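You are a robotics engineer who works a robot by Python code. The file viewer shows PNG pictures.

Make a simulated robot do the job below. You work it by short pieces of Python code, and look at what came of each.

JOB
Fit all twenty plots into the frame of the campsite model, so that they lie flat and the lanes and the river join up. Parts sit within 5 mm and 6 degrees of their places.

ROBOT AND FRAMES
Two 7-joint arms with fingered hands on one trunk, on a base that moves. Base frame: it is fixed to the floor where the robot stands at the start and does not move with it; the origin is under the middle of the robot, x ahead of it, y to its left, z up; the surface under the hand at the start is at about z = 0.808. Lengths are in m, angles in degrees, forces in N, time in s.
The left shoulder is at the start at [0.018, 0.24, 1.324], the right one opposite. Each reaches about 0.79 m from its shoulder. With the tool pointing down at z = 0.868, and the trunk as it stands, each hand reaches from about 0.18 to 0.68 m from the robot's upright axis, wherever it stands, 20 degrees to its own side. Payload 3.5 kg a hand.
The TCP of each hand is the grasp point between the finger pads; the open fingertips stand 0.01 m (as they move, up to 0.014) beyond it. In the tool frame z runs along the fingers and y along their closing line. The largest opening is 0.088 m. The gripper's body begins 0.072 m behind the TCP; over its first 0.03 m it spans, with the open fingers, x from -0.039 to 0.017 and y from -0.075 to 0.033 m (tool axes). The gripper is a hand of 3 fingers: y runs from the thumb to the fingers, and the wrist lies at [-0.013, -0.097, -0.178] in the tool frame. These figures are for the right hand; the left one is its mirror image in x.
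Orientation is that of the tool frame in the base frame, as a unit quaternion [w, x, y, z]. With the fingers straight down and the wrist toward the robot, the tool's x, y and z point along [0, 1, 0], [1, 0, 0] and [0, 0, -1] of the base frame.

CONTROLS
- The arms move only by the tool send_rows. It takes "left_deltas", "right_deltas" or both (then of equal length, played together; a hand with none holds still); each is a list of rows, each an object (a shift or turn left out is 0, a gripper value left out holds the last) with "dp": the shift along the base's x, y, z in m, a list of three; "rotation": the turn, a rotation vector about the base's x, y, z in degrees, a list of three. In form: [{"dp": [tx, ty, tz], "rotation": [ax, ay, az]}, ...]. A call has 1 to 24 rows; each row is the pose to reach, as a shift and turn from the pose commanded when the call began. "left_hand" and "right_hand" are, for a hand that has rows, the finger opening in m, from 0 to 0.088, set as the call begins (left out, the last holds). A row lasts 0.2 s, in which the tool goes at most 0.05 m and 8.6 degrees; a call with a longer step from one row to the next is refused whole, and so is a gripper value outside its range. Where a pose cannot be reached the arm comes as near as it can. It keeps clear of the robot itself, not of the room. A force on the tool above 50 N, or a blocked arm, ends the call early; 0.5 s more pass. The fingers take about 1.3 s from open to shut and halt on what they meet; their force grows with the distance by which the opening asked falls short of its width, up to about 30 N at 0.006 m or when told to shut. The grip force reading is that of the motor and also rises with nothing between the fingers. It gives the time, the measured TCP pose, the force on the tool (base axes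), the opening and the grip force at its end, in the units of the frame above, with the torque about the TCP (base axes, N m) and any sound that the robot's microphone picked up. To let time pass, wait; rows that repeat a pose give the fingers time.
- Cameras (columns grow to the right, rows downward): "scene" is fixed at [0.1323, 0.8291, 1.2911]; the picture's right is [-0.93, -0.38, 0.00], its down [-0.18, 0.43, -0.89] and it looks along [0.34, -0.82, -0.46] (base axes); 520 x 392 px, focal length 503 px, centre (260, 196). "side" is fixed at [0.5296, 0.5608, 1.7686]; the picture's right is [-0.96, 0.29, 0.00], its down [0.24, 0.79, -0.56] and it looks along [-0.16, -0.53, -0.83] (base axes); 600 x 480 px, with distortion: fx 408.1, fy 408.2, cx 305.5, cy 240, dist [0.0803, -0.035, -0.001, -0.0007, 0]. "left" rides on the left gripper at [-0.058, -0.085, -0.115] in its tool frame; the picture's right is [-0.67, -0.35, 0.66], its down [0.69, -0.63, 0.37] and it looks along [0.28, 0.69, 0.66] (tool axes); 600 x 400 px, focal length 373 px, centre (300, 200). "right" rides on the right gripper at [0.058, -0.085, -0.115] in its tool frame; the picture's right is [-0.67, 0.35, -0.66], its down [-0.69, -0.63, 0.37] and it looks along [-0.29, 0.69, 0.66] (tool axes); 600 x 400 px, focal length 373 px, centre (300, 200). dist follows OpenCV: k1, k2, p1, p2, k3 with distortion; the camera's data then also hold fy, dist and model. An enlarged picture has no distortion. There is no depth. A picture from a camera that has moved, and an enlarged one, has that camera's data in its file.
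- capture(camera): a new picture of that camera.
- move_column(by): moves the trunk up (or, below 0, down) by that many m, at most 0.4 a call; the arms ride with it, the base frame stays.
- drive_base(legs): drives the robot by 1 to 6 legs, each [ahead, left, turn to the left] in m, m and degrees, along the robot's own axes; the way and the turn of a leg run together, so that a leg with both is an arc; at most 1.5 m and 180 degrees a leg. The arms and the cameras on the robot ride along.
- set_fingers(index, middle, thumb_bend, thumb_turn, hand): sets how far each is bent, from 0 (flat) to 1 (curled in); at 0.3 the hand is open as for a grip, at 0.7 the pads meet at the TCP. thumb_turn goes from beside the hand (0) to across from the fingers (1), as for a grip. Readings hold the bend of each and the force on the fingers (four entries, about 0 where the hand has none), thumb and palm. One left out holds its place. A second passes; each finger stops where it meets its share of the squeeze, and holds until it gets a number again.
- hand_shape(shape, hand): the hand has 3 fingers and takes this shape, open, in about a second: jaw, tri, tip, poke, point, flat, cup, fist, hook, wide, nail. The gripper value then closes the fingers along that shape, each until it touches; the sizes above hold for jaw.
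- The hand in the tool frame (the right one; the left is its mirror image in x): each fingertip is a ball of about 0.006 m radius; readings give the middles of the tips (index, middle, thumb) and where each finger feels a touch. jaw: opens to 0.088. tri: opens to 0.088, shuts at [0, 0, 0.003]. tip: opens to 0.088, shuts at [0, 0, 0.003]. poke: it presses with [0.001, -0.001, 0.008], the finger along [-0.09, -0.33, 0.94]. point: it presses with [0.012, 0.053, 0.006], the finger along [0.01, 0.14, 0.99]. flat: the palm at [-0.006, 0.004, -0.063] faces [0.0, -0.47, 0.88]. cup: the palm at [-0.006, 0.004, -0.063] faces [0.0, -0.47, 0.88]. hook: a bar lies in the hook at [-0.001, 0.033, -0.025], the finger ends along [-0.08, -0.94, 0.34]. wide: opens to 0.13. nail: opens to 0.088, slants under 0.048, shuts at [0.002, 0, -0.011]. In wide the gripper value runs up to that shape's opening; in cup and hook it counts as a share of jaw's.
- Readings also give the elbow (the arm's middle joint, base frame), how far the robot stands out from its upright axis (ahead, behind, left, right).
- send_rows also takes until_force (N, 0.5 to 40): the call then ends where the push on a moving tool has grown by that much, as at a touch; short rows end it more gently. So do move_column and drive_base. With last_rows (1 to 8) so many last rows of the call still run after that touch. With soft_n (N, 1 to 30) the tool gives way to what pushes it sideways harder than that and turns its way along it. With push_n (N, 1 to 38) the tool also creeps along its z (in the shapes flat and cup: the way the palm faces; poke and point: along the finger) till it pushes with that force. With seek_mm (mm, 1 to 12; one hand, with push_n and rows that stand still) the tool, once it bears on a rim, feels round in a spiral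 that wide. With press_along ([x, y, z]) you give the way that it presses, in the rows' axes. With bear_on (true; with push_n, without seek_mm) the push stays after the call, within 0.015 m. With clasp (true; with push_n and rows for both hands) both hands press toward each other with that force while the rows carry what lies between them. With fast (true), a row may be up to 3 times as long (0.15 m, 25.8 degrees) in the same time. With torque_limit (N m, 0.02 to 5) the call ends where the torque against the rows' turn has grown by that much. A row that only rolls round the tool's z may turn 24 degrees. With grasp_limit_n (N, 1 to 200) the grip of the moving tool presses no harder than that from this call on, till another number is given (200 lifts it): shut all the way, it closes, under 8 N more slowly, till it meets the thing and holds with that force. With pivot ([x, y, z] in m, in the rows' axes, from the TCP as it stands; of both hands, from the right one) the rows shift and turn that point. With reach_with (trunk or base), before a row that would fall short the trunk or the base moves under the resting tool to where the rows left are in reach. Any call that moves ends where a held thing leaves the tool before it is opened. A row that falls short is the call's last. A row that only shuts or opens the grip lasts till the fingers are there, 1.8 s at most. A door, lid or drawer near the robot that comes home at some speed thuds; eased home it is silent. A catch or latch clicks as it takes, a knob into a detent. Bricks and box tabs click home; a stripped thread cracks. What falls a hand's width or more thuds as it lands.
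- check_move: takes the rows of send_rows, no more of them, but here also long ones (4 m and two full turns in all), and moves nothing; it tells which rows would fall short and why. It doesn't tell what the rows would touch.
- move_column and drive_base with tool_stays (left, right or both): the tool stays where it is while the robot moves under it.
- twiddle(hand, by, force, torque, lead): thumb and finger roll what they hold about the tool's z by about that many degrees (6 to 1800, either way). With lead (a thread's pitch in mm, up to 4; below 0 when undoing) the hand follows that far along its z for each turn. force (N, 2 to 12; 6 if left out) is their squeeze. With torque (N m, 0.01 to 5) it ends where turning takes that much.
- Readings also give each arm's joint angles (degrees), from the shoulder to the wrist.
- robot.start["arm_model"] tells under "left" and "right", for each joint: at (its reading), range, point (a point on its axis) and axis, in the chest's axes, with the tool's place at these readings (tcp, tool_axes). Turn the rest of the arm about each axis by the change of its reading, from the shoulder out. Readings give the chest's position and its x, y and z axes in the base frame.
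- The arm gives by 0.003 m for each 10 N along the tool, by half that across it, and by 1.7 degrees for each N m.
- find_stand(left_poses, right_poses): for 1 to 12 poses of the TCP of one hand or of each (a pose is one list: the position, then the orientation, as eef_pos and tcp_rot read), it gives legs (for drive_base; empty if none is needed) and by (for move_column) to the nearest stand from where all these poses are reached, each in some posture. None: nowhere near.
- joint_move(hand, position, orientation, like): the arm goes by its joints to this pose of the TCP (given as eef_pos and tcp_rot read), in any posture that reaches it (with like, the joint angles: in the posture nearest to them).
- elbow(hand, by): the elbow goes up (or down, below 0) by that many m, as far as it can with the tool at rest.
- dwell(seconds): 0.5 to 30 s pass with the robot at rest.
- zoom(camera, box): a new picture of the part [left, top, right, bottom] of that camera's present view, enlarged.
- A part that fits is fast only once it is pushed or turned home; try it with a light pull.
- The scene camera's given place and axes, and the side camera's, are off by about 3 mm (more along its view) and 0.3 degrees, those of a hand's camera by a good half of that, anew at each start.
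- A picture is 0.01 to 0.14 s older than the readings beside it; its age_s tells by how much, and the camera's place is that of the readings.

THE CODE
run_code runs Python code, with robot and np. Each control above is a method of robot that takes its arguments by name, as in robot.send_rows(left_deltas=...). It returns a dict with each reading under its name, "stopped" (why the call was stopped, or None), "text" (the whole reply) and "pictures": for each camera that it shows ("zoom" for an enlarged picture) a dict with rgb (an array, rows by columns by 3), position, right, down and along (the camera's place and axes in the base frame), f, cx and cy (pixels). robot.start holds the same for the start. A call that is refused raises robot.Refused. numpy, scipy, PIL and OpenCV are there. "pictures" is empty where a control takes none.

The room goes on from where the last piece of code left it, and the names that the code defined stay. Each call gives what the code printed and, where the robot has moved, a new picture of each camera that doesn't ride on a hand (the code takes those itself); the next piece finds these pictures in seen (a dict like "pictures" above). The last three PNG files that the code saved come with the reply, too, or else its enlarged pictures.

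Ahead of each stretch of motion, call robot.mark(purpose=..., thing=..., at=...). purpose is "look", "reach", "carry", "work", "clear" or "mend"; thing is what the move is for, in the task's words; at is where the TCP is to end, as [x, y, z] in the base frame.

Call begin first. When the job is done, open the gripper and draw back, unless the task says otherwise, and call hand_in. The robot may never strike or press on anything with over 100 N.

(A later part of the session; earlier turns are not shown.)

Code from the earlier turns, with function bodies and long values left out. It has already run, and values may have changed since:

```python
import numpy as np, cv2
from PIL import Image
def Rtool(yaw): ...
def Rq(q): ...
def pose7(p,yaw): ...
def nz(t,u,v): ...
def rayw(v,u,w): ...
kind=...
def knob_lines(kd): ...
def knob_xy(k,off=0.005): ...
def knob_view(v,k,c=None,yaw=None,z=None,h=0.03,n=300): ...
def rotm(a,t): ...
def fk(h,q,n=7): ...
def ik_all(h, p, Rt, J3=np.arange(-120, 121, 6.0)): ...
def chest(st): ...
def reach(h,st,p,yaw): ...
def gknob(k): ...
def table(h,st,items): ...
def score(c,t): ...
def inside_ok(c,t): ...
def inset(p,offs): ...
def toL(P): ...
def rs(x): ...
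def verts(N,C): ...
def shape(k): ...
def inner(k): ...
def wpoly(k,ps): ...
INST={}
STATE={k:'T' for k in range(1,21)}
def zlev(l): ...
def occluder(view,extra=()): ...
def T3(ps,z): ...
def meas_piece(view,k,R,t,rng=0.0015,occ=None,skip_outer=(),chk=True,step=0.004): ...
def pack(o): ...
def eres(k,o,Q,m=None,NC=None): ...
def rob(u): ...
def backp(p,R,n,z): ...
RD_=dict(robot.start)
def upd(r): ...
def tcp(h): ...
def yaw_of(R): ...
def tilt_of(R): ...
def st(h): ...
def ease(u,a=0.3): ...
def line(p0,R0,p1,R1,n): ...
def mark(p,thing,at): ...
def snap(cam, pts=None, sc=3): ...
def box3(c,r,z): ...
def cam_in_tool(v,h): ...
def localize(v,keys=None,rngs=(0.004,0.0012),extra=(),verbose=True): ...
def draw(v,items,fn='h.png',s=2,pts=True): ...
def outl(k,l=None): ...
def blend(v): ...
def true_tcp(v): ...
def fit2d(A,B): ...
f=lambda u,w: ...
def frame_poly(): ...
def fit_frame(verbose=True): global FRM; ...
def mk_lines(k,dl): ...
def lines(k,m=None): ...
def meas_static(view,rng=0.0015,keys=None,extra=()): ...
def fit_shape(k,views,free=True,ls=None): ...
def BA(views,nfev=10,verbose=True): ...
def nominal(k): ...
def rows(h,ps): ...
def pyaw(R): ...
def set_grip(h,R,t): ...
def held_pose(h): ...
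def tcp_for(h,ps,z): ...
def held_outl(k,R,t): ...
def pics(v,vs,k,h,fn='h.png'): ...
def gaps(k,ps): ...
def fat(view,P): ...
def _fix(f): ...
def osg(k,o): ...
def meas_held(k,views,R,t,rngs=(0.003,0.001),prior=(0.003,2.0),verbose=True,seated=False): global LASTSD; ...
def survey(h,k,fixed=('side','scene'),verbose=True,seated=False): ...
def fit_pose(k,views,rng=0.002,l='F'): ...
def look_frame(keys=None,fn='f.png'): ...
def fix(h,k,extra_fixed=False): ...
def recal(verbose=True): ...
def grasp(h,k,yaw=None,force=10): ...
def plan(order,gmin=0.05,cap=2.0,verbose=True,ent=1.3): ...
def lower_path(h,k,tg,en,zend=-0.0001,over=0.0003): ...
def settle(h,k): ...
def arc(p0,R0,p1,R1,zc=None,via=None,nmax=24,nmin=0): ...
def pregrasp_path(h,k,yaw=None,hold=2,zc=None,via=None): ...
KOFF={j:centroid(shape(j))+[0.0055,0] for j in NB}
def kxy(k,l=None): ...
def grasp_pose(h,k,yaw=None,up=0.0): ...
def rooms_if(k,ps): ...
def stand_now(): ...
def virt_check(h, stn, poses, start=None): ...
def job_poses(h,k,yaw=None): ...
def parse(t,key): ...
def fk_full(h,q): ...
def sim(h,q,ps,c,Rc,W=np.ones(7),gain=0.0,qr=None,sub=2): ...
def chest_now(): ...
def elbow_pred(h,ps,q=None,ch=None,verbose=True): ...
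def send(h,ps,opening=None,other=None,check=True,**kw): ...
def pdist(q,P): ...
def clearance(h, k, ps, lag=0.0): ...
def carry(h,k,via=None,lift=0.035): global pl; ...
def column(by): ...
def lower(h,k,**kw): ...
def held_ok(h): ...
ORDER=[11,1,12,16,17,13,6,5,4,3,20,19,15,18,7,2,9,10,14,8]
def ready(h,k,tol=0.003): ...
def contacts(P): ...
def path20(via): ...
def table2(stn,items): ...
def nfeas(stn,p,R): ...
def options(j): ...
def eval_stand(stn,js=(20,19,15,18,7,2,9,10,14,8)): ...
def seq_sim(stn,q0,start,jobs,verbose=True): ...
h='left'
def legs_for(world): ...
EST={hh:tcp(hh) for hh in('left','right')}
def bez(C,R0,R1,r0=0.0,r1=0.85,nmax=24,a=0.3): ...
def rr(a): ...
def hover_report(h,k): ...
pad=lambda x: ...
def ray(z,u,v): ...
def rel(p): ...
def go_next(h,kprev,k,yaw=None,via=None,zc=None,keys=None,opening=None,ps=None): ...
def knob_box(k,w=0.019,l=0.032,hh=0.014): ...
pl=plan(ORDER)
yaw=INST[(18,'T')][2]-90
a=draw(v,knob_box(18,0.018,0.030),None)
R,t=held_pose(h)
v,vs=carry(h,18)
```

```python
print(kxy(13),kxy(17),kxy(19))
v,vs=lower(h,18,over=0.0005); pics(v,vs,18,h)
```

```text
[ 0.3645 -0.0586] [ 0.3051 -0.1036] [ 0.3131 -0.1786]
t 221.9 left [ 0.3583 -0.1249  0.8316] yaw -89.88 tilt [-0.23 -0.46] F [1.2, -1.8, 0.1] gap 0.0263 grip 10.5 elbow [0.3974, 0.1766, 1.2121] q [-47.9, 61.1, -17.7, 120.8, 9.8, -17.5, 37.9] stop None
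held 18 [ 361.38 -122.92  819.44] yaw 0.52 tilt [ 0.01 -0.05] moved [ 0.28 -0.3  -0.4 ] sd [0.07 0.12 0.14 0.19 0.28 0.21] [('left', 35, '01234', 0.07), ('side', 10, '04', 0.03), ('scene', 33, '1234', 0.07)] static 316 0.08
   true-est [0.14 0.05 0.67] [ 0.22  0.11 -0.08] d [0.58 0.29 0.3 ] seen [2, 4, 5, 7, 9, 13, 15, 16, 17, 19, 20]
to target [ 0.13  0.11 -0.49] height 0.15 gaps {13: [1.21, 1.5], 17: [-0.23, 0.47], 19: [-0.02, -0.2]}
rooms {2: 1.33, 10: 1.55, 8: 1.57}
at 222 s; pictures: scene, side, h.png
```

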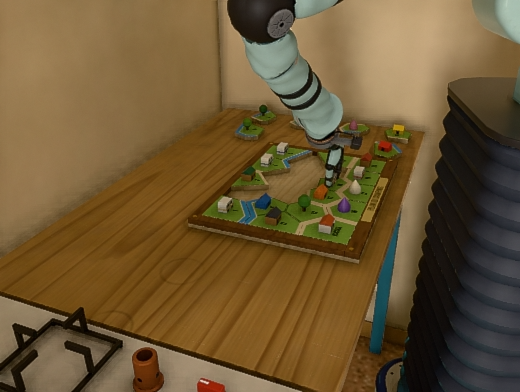

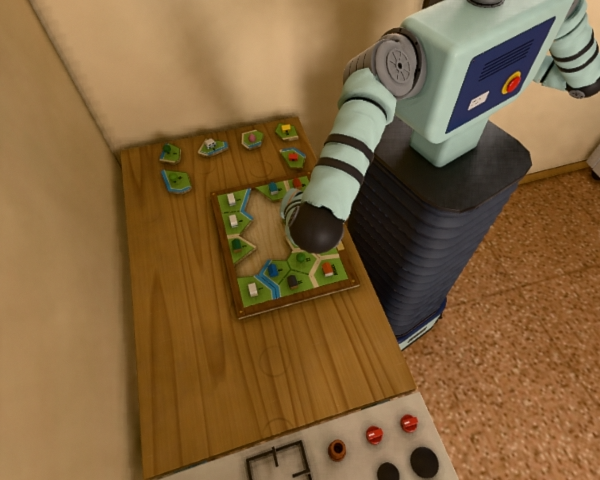

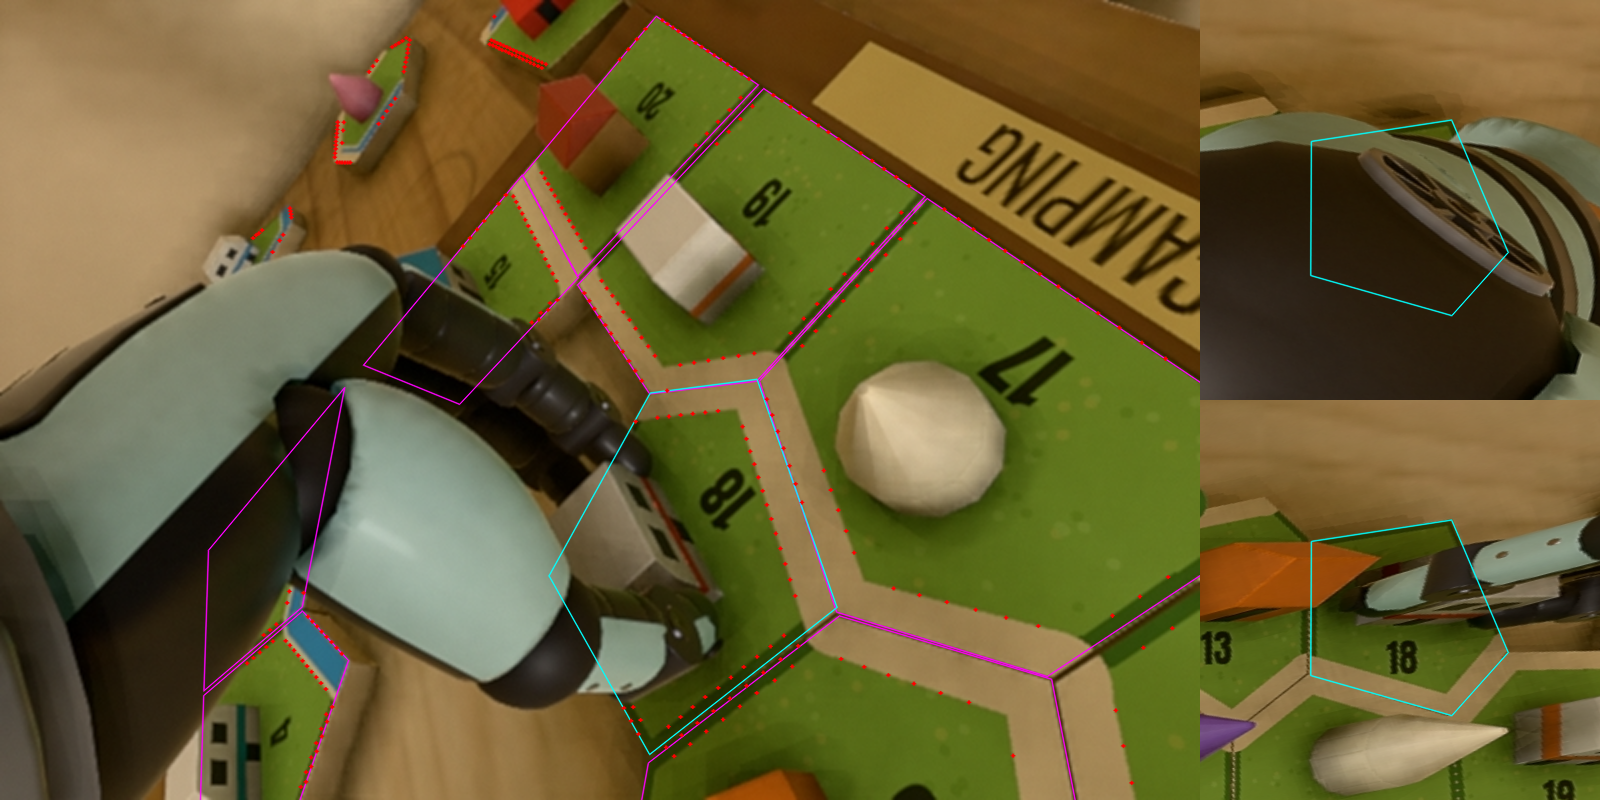

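```python
def kn_final(j): return kxy(j,'F') if (j,'F') in INST and STATE[j]=='F' else nominal(j)[:2]+KOFF[j]
KDIM={'van':(0.009,0.016),'tent':(0.010,0.014),'hut':(0.011,0.015),'bell':None,'tree':None}
def finger_room(k,yawp,opening):
    # least gap between the opened fingers (up to knob height) and the knobs that stand by then
    c=kn_final(k); R=Rtool(yawp)[:2,:2]; t=opening/2+0.007; pts=[]
    for dy in(0,0.008): pts+=[(-0.002,-t-dy),(-0.007,t+dy),(0.007,t+dy)]
    P=c+np.array(pts)@R.T; best=(9,None)
    for j in [0]+ORDER[:ORDER.index(k)]:
        q=kn_final(j); d=np.abs(P-q); D=KDIM.get(kind[j])
        g=(np.linalg.norm(d,axis=1)-0.013 if D is None else np.linalg.norm(np.maximum(d-D,0),axis=1)).min()-0.007
        if g<best[0]: best=(round(g*1e3,1),j)
    return best
for j,ys,op in((7,(-90,-105,-115,-130),0.046),(2,(-90,),0.040),(9,(0,-90),0.042),(10,(-40,-55,-70,-80),0.042),(14,(0,-90),0.042),(8,(0,-12,-30,-50),0.042)):
    print(j,kind[j],[(y,finger_room(j,y,op)) for y in ys])
for y in(-20,-30,-45):
    print(y,robot.check_move(left_deltas=rows(h,[(EST[h][0]+[0,0,0.055],EST[h][1])]+job_poses(h,7,y)))['text'].split('\n')[0])
```

```text
7 bell [(-90, (np.float64(54.8), 18)), (-105, (np.float64(47.4), 18)), (-115, (np.float64(44.3), 18)), (-130, (np.float64(43.3), 18))]
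2 tent [(-90, (np.float64(50.0), 7))]
9 van [(0, (np.float64(69.1), 2)), (-90, (np.float64(46.4), 2))]
10 tree [(-40, (np.float64(71.0), 9)), (-55, (np.float64(61.6), 9)), (-70, (np.float64(52.8), 9)), (-80, (np.float64(47.8), 9))]
14 tent [(0, (np.float64(18.6), 10)), (-90, (np.float64(35.3), 10))]
8 tree [(0, (np.float64(40.2), 14)), (-12, (np.float64(46.1), 14)), (-30, (np.float64(48.0), 14)), (-50, (np.float64(38.0), 14))]
-20 every row is in reach
-30 every row is in reach
-45 every row is in reach
at 222 s; pictures: scene, side
```

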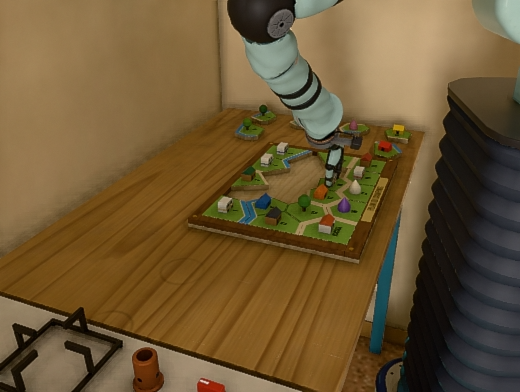

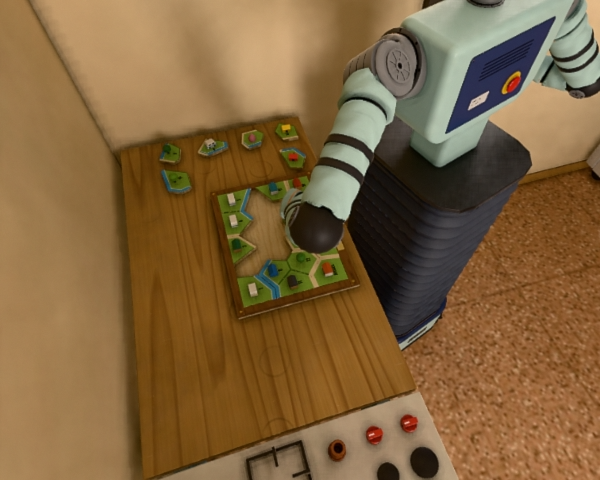

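```python
def finger_room(k,yawp,opening):
    c=kn_final(k); R=Rtool(yawp)[:2,:2]; t=opening/2+0.007; pts=[]
    for dy in(0,0.006): pts+=[(-0.002,-t-dy),(-0.007,t+dy),(0.007,t+dy)]
    P=c+np.array(pts)@R.T; out=[]
    for j in [0]+ORDER[:ORDER.index(k)]:
        q=kn_final(j); d=np.abs(P-q); D=KDIM.get(kind[j])
        out.append((round(float((np.linalg.norm(d,axis=1)-0.013 if D is None else np.linalg.norm(np.maximum(d-D,0),axis=1)).min()-0.007)*1e3,1),j))
    return min(out)
for j,ys,op in((18,(-90,),0.042),(7,(-90,-105,-115,-130),0.046),(2,(-90,),0.040),(9,(0,-90),0.042),(10,(-40,-55,-70,-80),0.042),(14,(0,-90),0.042),(8,(0,-12,-30,-50),0.042)):
    print(j,kind[j],[(y,finger_room(j,y,op)) for y in ys])
```

```text
18 van [(-90, (9.9, 13))]
7 bell [(-90, (14.7, 6)), (-105, (11.2, 6)), (-115, (12.5, 6)), (-130, (17.1, 6))]
2 tent [(-90, (5.0, 3))]
9 van [(0, (10.2, 3)), (-90, (21.6, 4))]
10 tree [(-40, (18.7, 5)), (-55, (24.0, 5)), (-70, (31.0, 5)), (-80, (36.4, 5))]
14 tent [(0, (20.0, 10)), (-90, (8.3, 18))]
8 tree [(0, (6.7, 9)), (-12, (6.0, 9)), (-30, (7.7, 9)), (-50, (13.9, 9))]
at 222 s; pictures: none, as the robot has not moved
```

```python
k=7; yaw=-25
v=go_next(h,18,7,yaw=yaw,opening=0.043,keys=[13,17,19,18])
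```

```text
elbow pred left end [ 0.31 -0.16  1.03] q [ 20  13 -15  82  13 -97  95] min y -0.161 min z over table 1.020
t 227.5 left [ 0.3967 -0.5002  0.8578] yaw -25.16 tilt [0.26 0.44] F [-0.4, 1.0, -1.0] gap 0.0425 grip 0.1 elbow [0.3051, -0.1634, 1.0332] q [19.6, 12.2, -13.9, 82.4, 12.4, -96.9, 94.3] stop None
frame check  17:[0.09 0.21 0.12] n85 r0.09 18:[-0.18 -0.09 -0.55] n76 r0.07
{13: [1.51, 1.37], 17: [-0.15, -0.04], 19: [-0.25, -0.16]}
fix true-est [ 0.31 -0.73 -1.46] [ 0.33 -0.27 -0.14] d [-0.25 -0.37 -0.08] {7: (67, 0.08), 8: (4, 0.25), 9: (3, 0.28)}
at 227 s; pictures: scene, side, h.png
```

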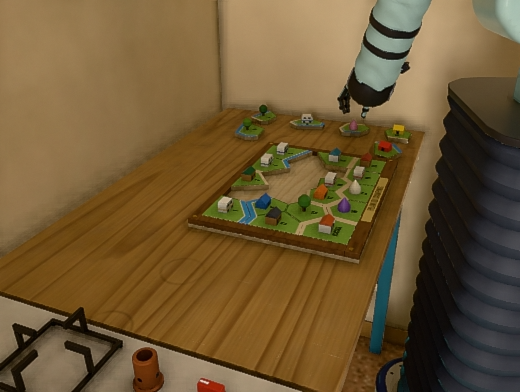

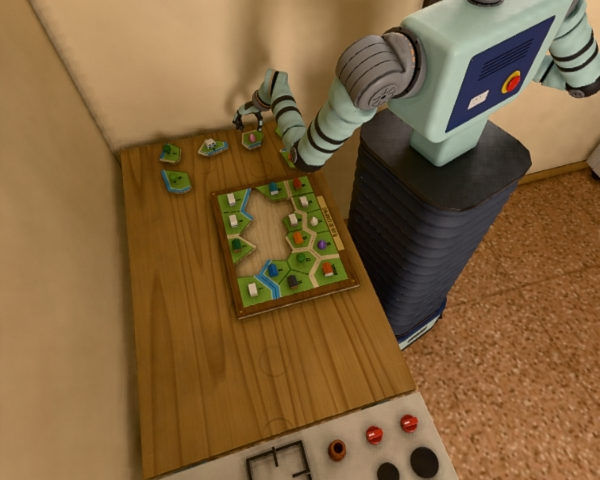

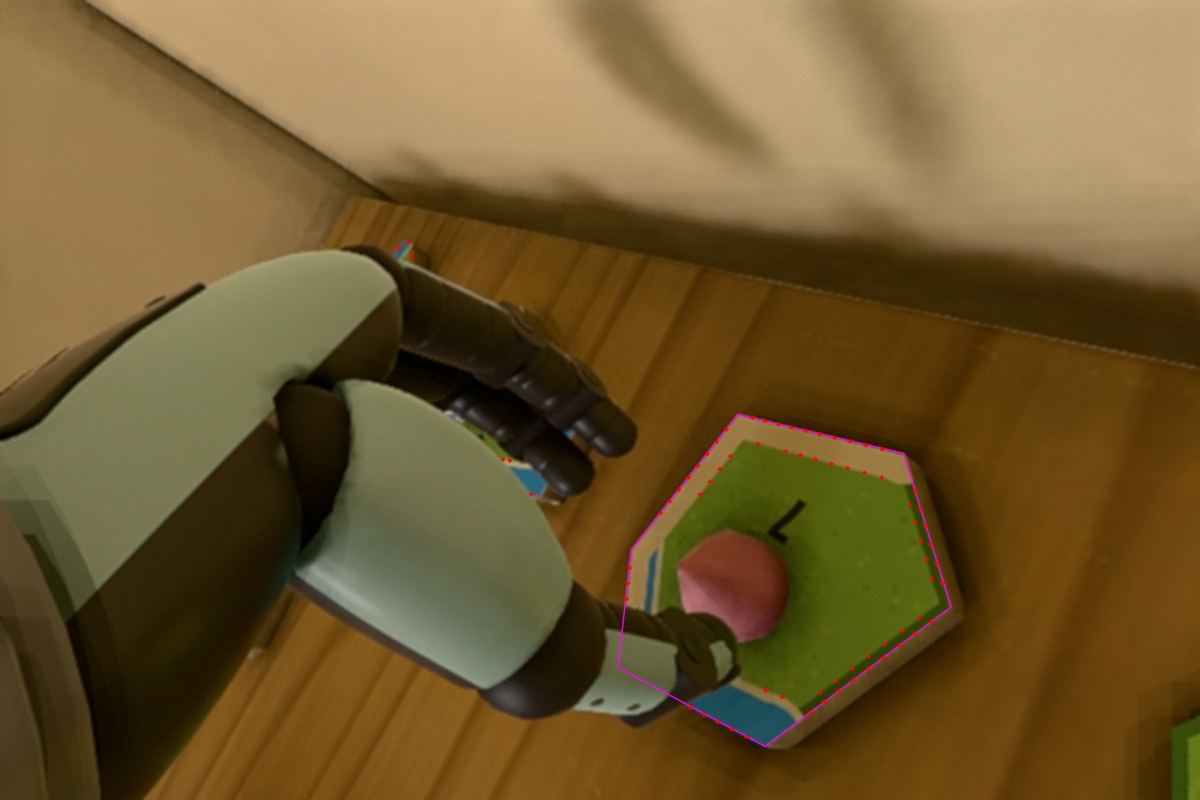

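```python
v,vs=grasp(h,7,yaw); print(held_ok(h)); pics(v,vs,7,h)
```

```text
t 228.7 left [ 0.3968 -0.4992  0.8243] yaw -24.50 tilt [ 0.22 -0.13] F [-0.3, -0.1, 0.0] gap 0.0425 grip 0.1 elbow [0.3066, -0.1615, 1.0335] q [19.8, 13.3, -17.2, 76.0, 10.2, -89.8, 97.0] stop None
t 230.2 left [ 0.3967 -0.4978  0.8245] yaw -24.50 tilt [ 0.22 -0.13] F [0.0, -0.3, 0.8] gap 0.0173 grip 8.1 elbow [0.3061, -0.16, 1.033] q [19.7, 13.3, -17.2, 76.1, 10.1, -89.7, 97.0] stop None
   fingers [0.1, 1.6, 0.0, 0.1, 1.3, 0.0] tips [[-5.2, 13.3, 4.2], [8.9, 12.3, 3.6], [-0.3, -20.8, 2.9]] touch [None, [0.0068, 0.0077, 0.0043], [0.0011, -0.015, 0.0033]]
held 7 [ 396.34 -496.46  811.45] yaw 85.56 tilt [-0.05 -0.01] moved [-1.79  0.83 -0.78] sd [0.1  0.18 0.14 0.19 0.23 0.21] [('left', 66, '1234', 0.06), ('side', 49, '012345', 0.04), ('scene', 50, '02345', 0.11)] static 28 0.15
   true-est [0.57 0.68 0.19] [-0.22 -0.06  0.42] d [0.5  0.73 0.73] seen [8, 9, 14]
False
at 230 s; pictures: scene, side, h.png
```

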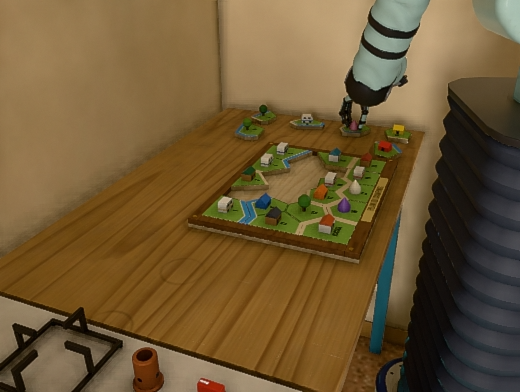

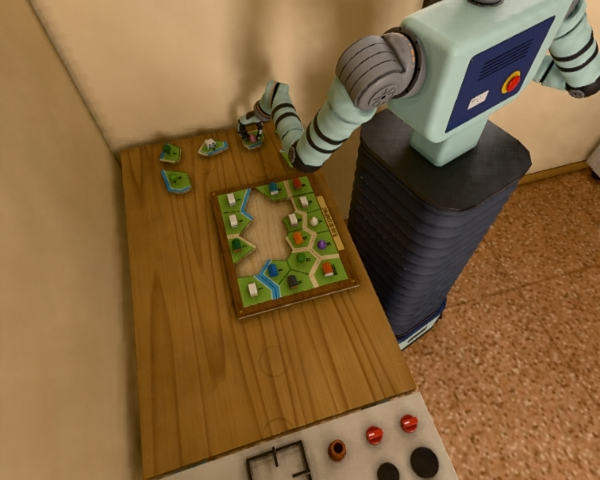

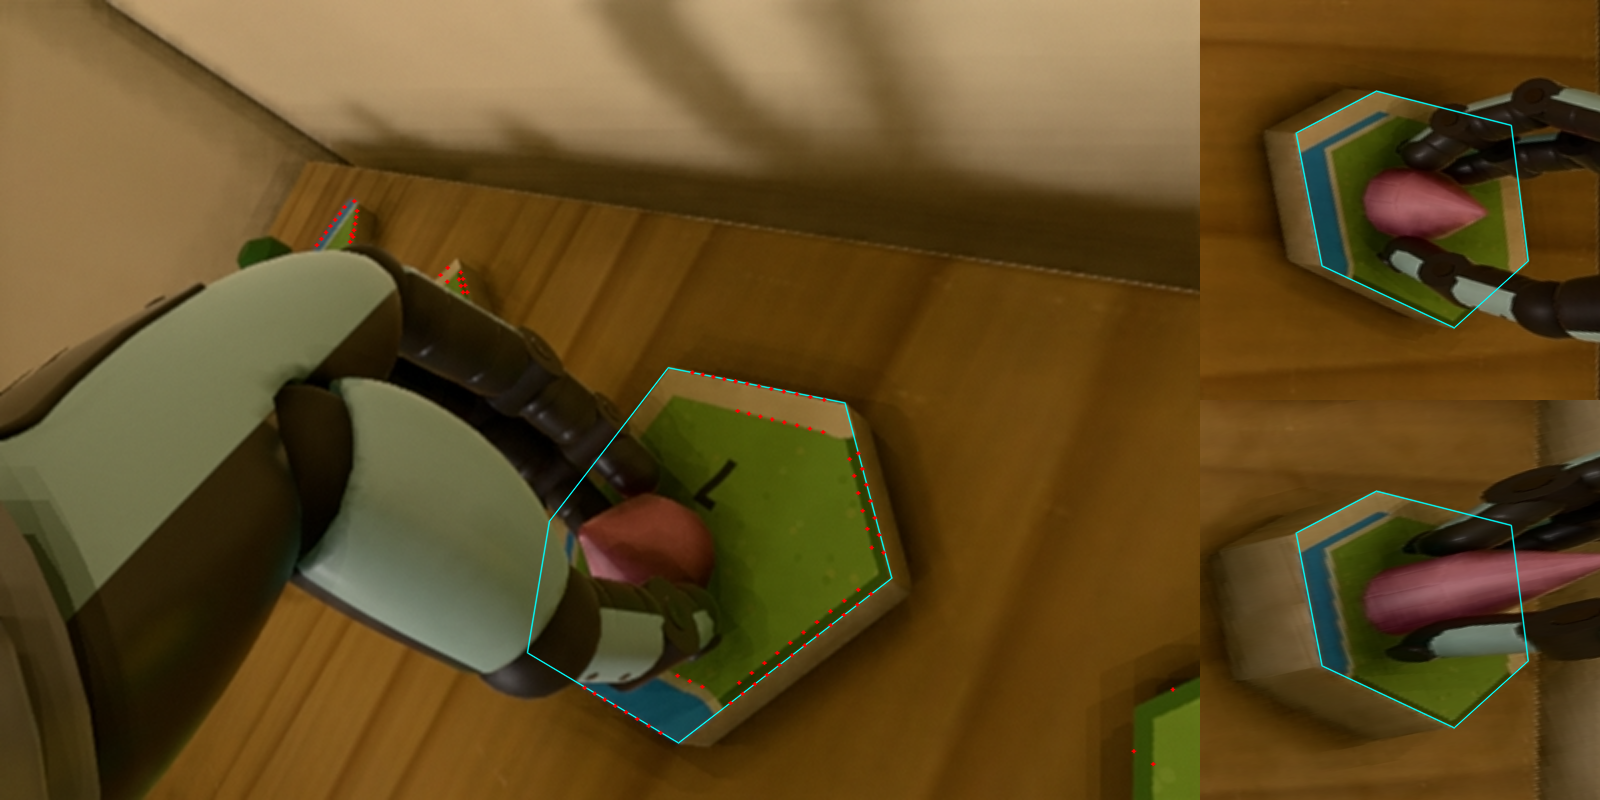

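```python
r=upd(robot.dwell(seconds=0.5)); st(h); print(RD_['left_finger forces'],(np.array(RD_['left_fingertips'])*1e3).round(1).tolist(),RD_['left_touch'],RD_['left_bend'])
v,vs=survey(h,7); pics(v,vs,7,h)
```

```text
t 230.7 left [ 0.3965 -0.4979  0.8242] yaw -24.50 tilt [ 0.22 -0.13] F [0.6, 0.5, -0.1] gap 0.0174 grip 6.8 elbow [0.3061, -0.16, 1.033] q [19.7, 13.3, -17.2, 76.1, 10.1, -89.7, 97.0] stop None
[4.6, 2.7, 0.0, 0.0, 6.7, 0.0] [[-5.1, 13.3, 2.1], [8.8, 12.8, 2.8], [0.5, -18.4, 2.2]] [[-0.0023, 0.009, 0.0031], [0.0067, 0.0101, 0.0028], [0.001, -0.0144, 0.002]] [0.64, 0.63, 0.6, 1.0]
held 7 [ 397.37 -496.41  811.66] yaw 85.66 tilt [ 0.18 -0.08] moved [ 1.77  0.21 -0.15] sd [0.09 0.18 0.12 0.17 0.22 0.21] [('left', 68, '1234', 0.07), ('side', 49, '012345', 0.04), ('scene', 47, '012345', 0.07)] static 27 0.15
   true-est [-0.43 -0.02 -0.21] [-0.01 -0.02  0.02] d [0.64 0.79 0.45] seen [8, 9, 14]
at 231 s; pictures: scene, side, h.png
```

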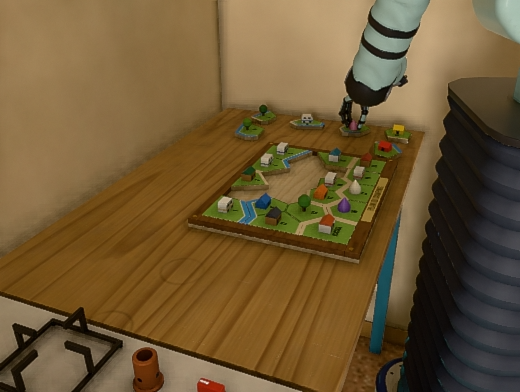

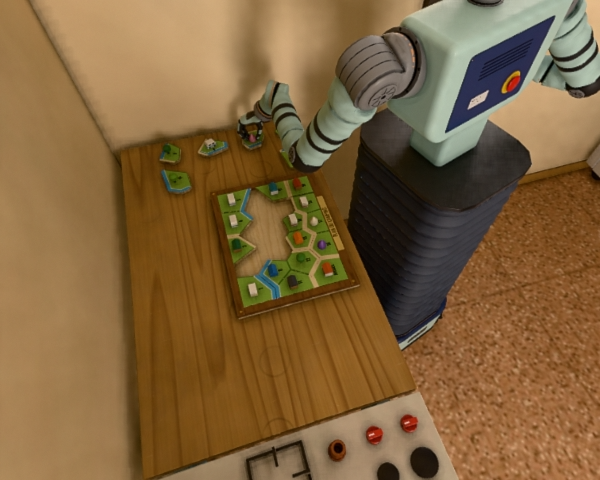

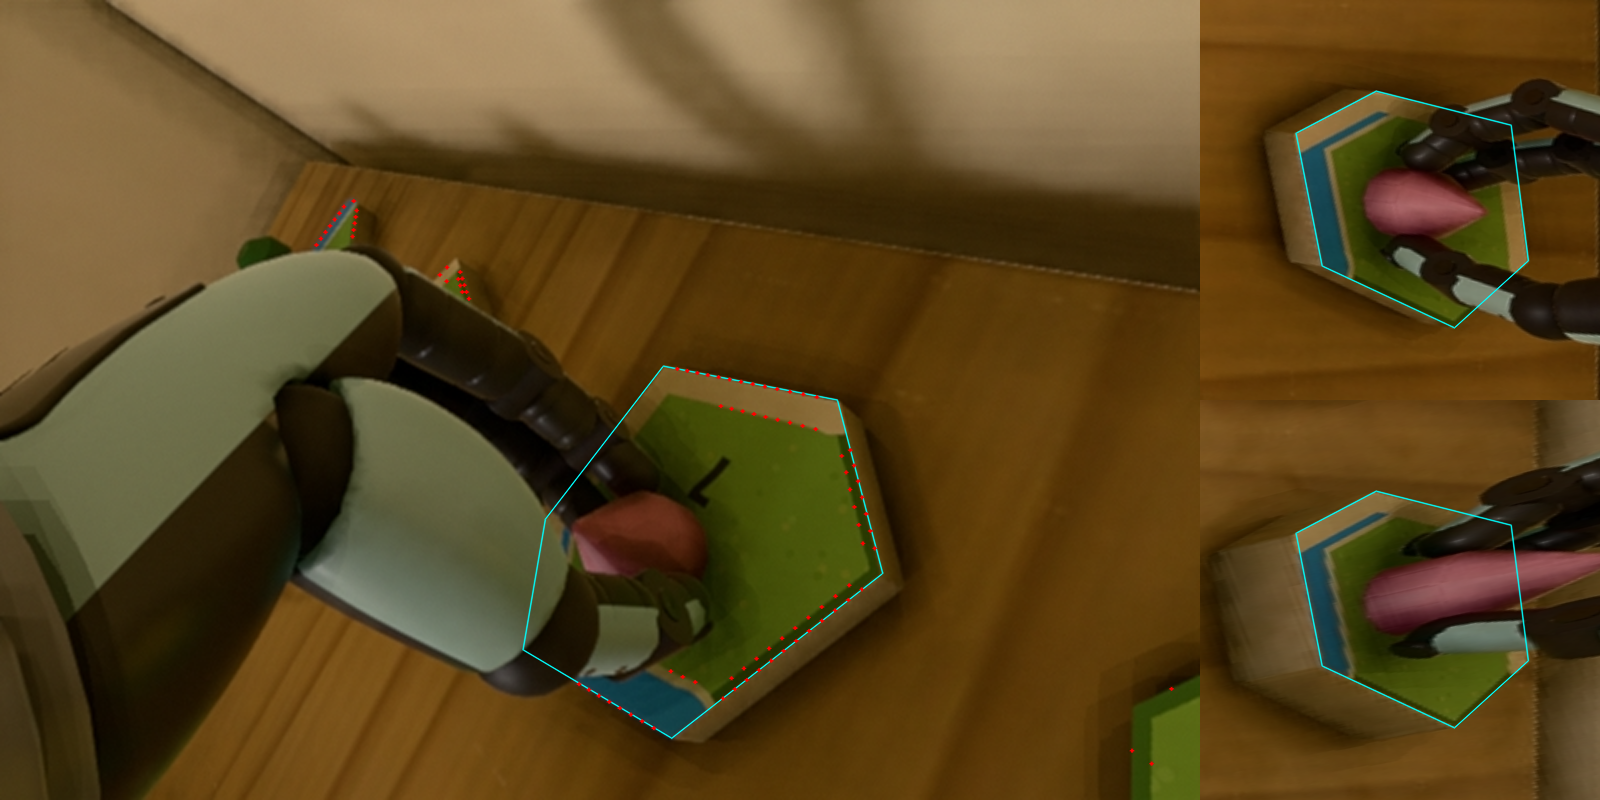

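```python
v,vs=carry(h,7); print(ready(h,7),RD_['left_finger forces']); pics(v,vs,7,h)
```

```text
7 target [-1.4  -0.28 -0.  ] entry [ 1.39 -0.57  0.  ] room 2.00 {6: [1.98, 1.93], 13: [0.05, 0.17], 12: [0.22, 0.05], 3: [9.52], 18: [22.69]}
room {7: 2.0, 2: 1.33, 9: 2.0, 10: 1.64, 14: 2.0, 8: 1.64}
   lift 0.035 clearance 12.3 mm to 13 20 rows
   elbow pred left end [0.46 0.13 1.3 ] q [-51  84 -23 105  11  21  17] min y -0.160 min z over table 1.023
t 235.8 left [ 0.4325 -0.0477  0.8477] yaw -110.28 tilt [ 0. -0.] F [-0.4, 0.5, -0.5] gap 0.0175 grip 6.9 elbow [0.458, 0.1283, 1.3011] q [-51.6, 84.6, -23.1, 106.4, 12.7, 19.8, 16.3] stop None
held 7 [437.41 -48.42 835.15] yaw 3.20 tilt [-1.8  -1.31] moved [ 2.17 -0.97 -0.67] sd [0.05 0.1  0.1  0.1  0.18 0.16] [('left', 80, '01234', 0.11), ('side', 56, '01234', 0.33), ('scene', 88, '012345', 0.1)] static 328 0.08
   true-est [-0.78 -0.11  0.47] [ 0.19 -0.17 -0.05] d [-0.05 -0.01 -0.49] seen [2, 3, 4, 6, 11, 12, 13, 14, 15, 16, 17, 18, 19, 20]
to entry [-1.4   1.09] -3.17 height 15.86
False [3.5, 3.2, 0.0, 0.1, 5.8, 0.1]
at 236 s; pictures: scene, side, h.png
```

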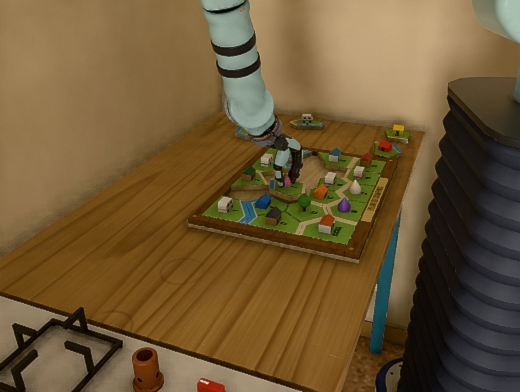

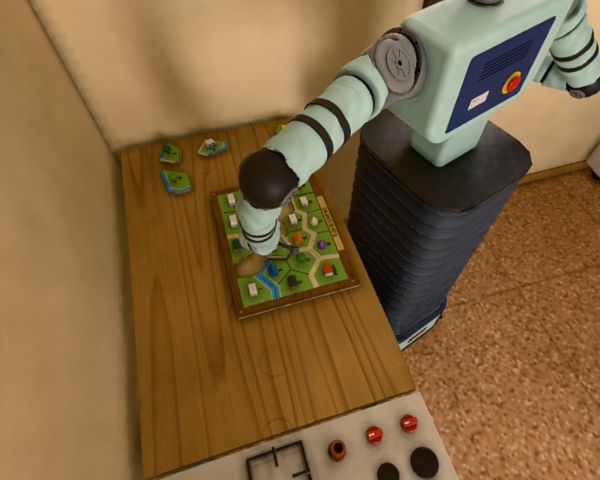

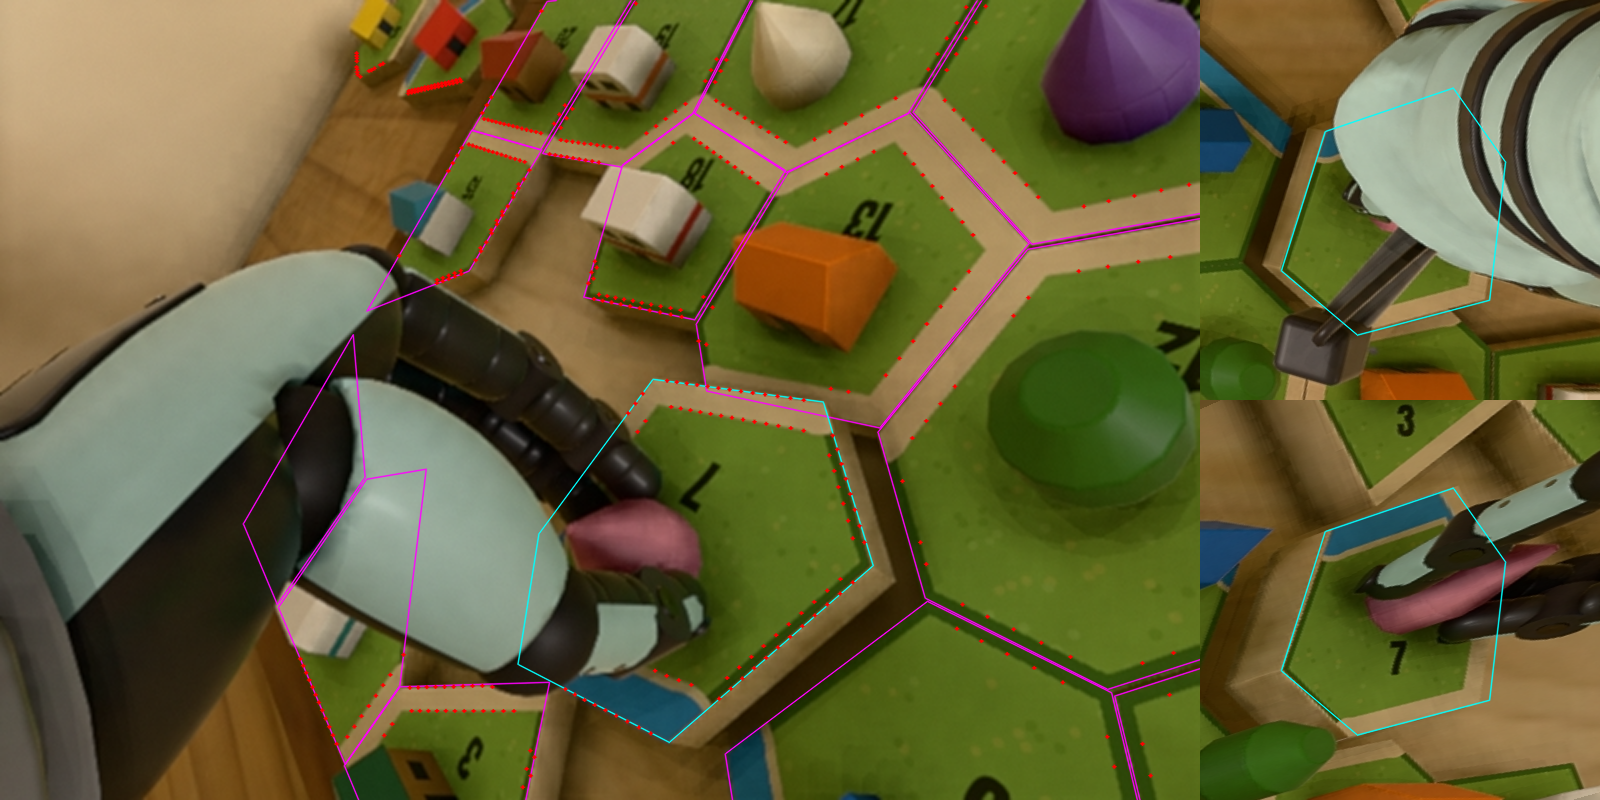

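```python
v,vs=hover_report(h,7); pics(v,vs,7,h)
R,t=held_pose(h); print(gaps(7,pl[7][1]))
```

```text
held 7 [437.4  -48.41 835.15] yaw 3.18 tilt [-1.78 -1.31] moved [ 0.01  0.06 -0.04] sd [0.05 0.1  0.1  0.1  0.18 0.16] [('left', 80, '01234', 0.11), ('side', 55, '01234', 0.31), ('scene', 90, '012345', 0.11)] static 330 0.08
   true-est [-0.01 -0.   -0.  ] [-0. -0.  0.] d [-0.04 -0.01 -0.49] seen [2, 3, 4, 6, 11, 12, 13, 14, 15, 16, 17, 18, 19, 20]
to entry [-1.38  1.09] -3.14 height 15.86
{6: [2.02, 1.97], 13: [1.3, 1.42], 12: [1.62, 1.46], 3: [8.02], 18: [23.2]}
at 236 s; pictures: h.png
```

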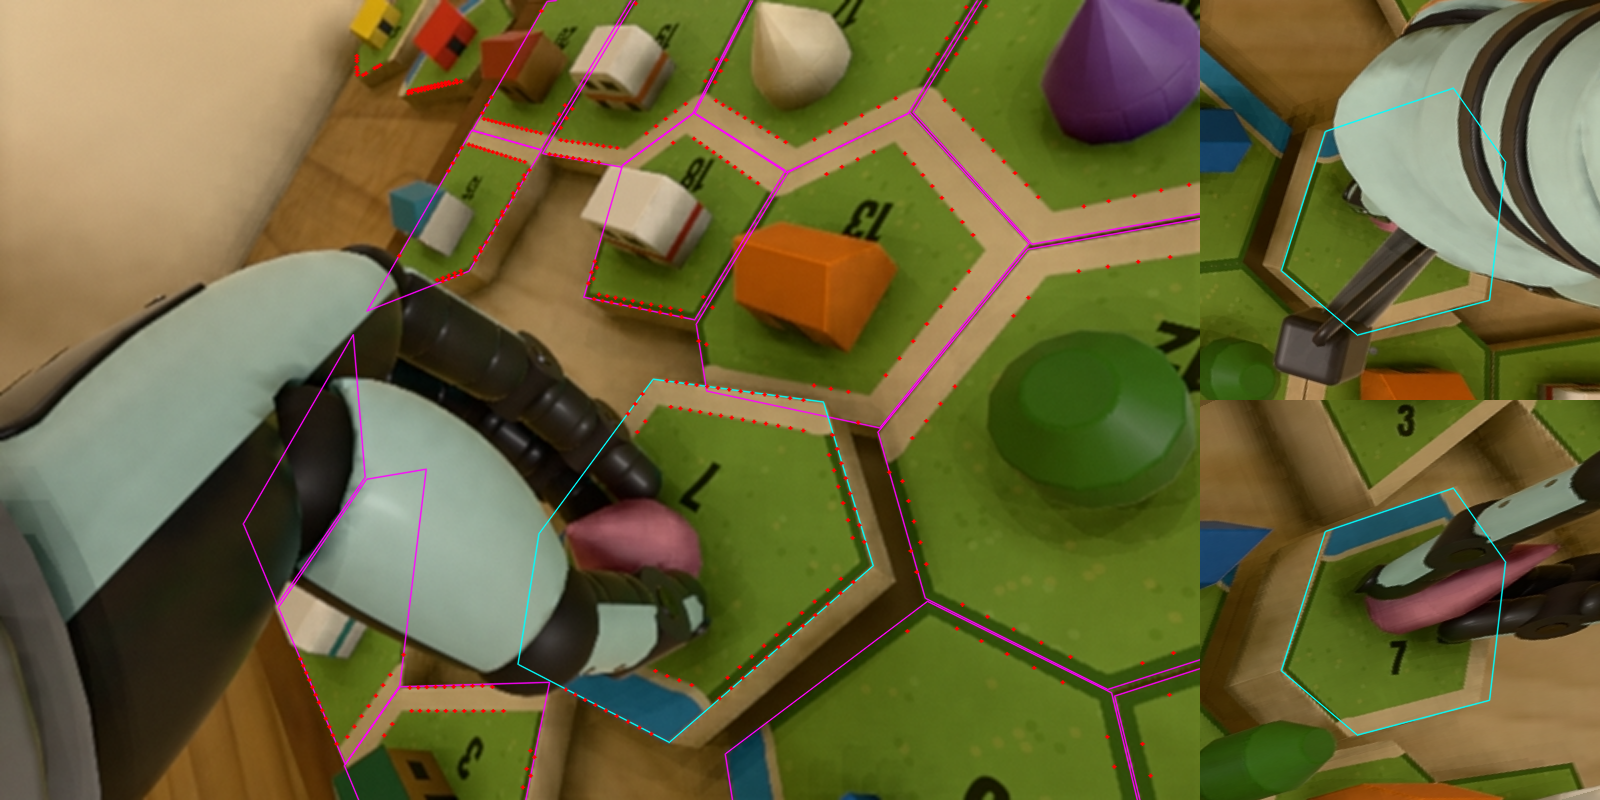

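```python
v,vs=lower(h,7,over=0.0006); pics(v,vs,7,h)
```

```text
t 237.7 left [ 0.43   -0.0463  0.8328] yaw -113.29 tilt [-2.08 -1.56] F [0.2, -1.2, -0.7] gap 0.0175 grip 6.9 elbow [0.4618, 0.1229, 1.2814] q [-44.6, 83.4, -30.6, 101.3, 6.8, 26.1, 16.7] stop None
held 7 [434.57 -46.55 820.03] yaw 0.05 tilt [-0.04  0.19] moved [-0.03  0.13  0.49] sd [0.06 0.11 0.12 0.12 0.23 0.19] [('left', 47, '01234', 0.1), ('side', 28, '01234', 0.13), ('scene', 42, '01234', 0.16)] static 359 0.07
   true-est [ 0.57 -0.11  0.33] [-0.26  0.13  0.08] d [0.68 0.24 0.11] seen [2, 3, 4, 6, 11, 12, 13, 14, 15, 16, 17, 18, 19, 20]
to target [ 0.05 -0.2  -0.02] height 0.73 gaps {6: [1.81, 1.77], 13: [0.04, 0.15], 12: [0.05, -0.13], 3: [9.62], 18: [22.8]}
rooms {2: 1.33, 10: 1.6, 8: 1.72}
at 238 s; pictures: scene, side, h.png
```

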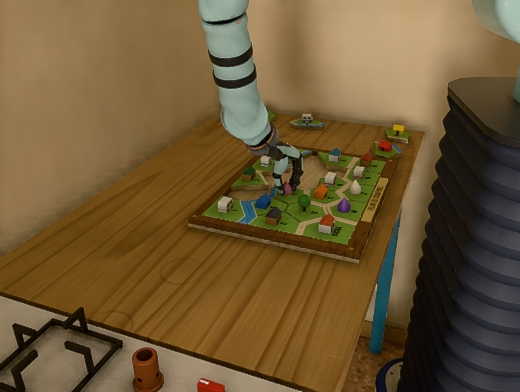

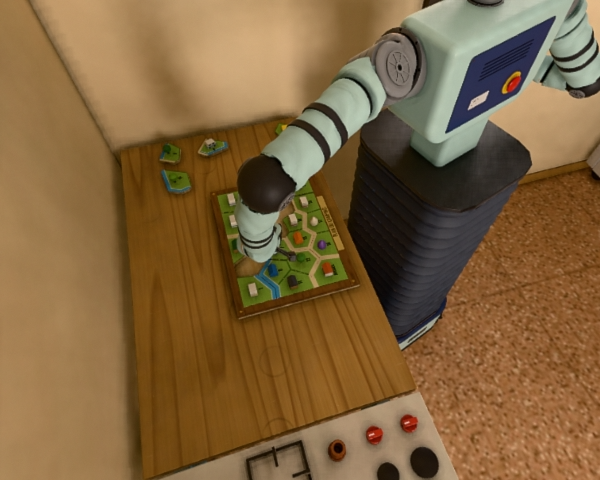

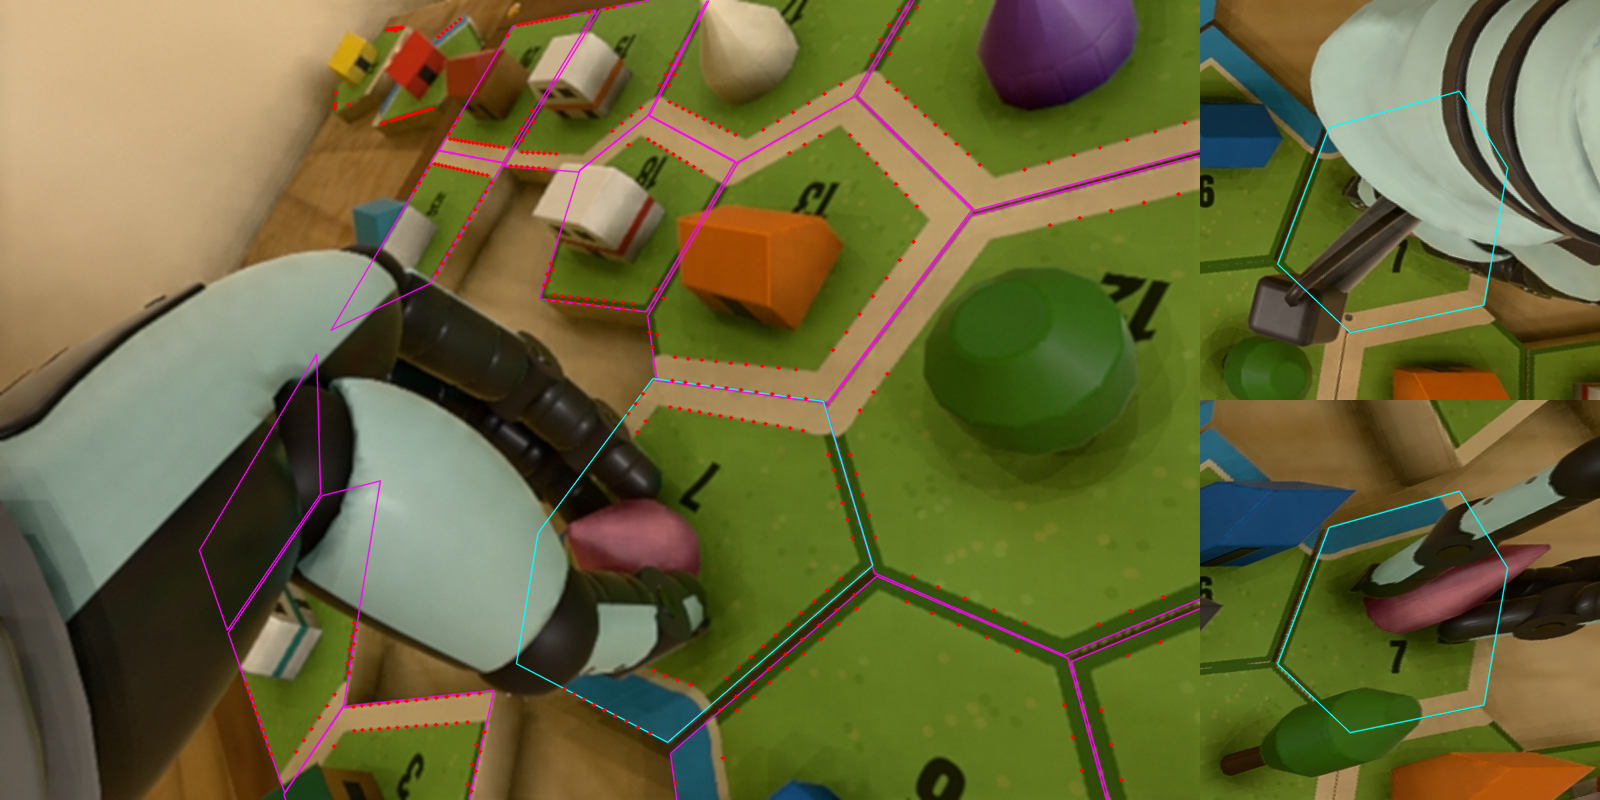

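```python
y2=INST[(2,'T')][2]
for y in(y2-90,y2-180):
    ps=pregrasp_path(h,2,y); J=job_poses(h,2,y)
    print(round(y),len(ps),robot.check_move(left_deltas=rows(h,ps))['text'].split('\n')[0])
    print('   all:',robot.check_move(left_deltas=rows(h,[(EST[h][0]+[0,0,0.055],EST[h][1])]+J))['text'].split('\n')[0])
    ps2=arc(*J[1],J[4][0]+[0,0,0.016],J[4][1],zc=J[4][0][2]+0.05); yy,zz,o=elbow_pred(h,ps+[J[1]]+ps2); print(o[[len(ps),len(ps)+7,len(ps)+12,-1]].round(2))
```

```text
-19 23 every row is in reach
   all: every row is in reach
   elbow pred left end [0.45 0.14 1.3 ] q [-53  83 -21  95  26  26  18] min y -0.056 min z over table 1.008
[[ -8.84 -10.39 -12.4  101.46 -17.48 -90.95  90.05   0.15  -0.05   1.01]
 [-27.38  11.51  -6.61 130.04  11.64 -84.52  62.07   0.22   0.08   1.03]
 [-61.51  68.43   2.8  115.55  40.74  -8.45  21.37   0.41   0.19   1.28]
 [-52.91  83.32 -20.79  94.72  25.87  25.87  18.06   0.45   0.14   1.3 ]]
-109 18 every row is in reach
   all: every row is in reach
   elbow pred left end [0.5  0.06 1.27] q [ -13   89  -50   81  157  -69 -137] min y -0.049 min z over table 1.110
[[  11.8    52.55  -51.38  106.46   40.07  -41.98   30.54    0.45   -0.05    1.11]
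 [  27.1    86.45  -79.63  117.55   84.59  -10.24  -29.3     0.52   -0.03    1.27]
 [ -12.82   95.64  -47.99   97.21  159.09  -54.69 -124.53    0.5     0.05    1.31]
 [ -13.2    88.68  -49.77   80.9   157.05  -68.68 -136.53    0.5     0.06    1.27]]
at 238 s; pictures: scene, side
```

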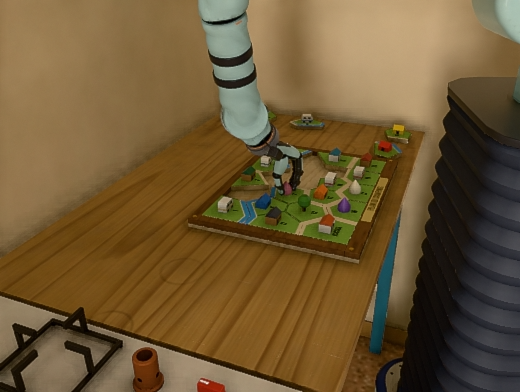

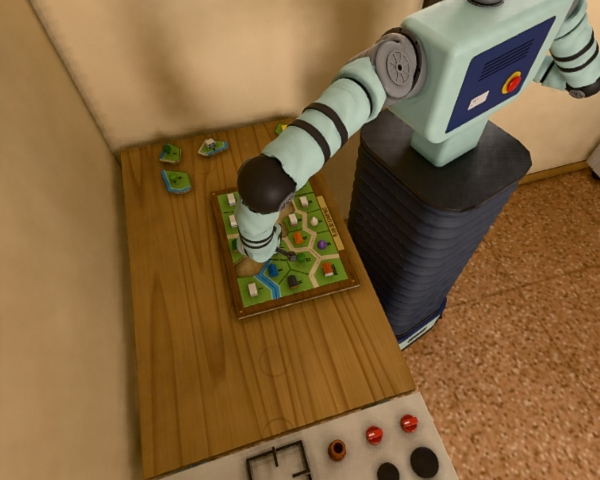

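```python
y=y2-180; ps=pregrasp_path(h,2,y); J=job_poses(h,2,y); ps2=arc(*J[1],J[4][0]+[0,0,0.016],J[4][1],zc=J[4][0][2]+0.05); print(len(ps2))
base=ps[4::4]+[J[1]]+ps2[1::2]+[J[4]]; pe,Re=J[4]; print(len(base))
for ex in ([(pe,rr([0,0,-10])@Re)],[(pe,rr([0,0,-25])@Re)],[(pe,rr([5,0,0])@Re)],[(pe,rr([-5,0,0])@Re)],[(pe,rr([0,5,0])@Re)],[(pe,rr([0,-5,0])@Re)],arc(pe,Re,*grasp_pose(h,9,None,0.036),zc=0.889)[2::3]):
    print(robot.check_move(left_deltas=rows(h,base+ex))['text'].split('\n')[0])
print(finger_room(2,-180,0.038))
```

```text
18
15
every row is in reach
every row is in reach
every row is in reach
every row is in reach
every row is in reach
every row is in reach
every row is in reach
(18.1, 6)
at 238 s; pictures: scene, side
```

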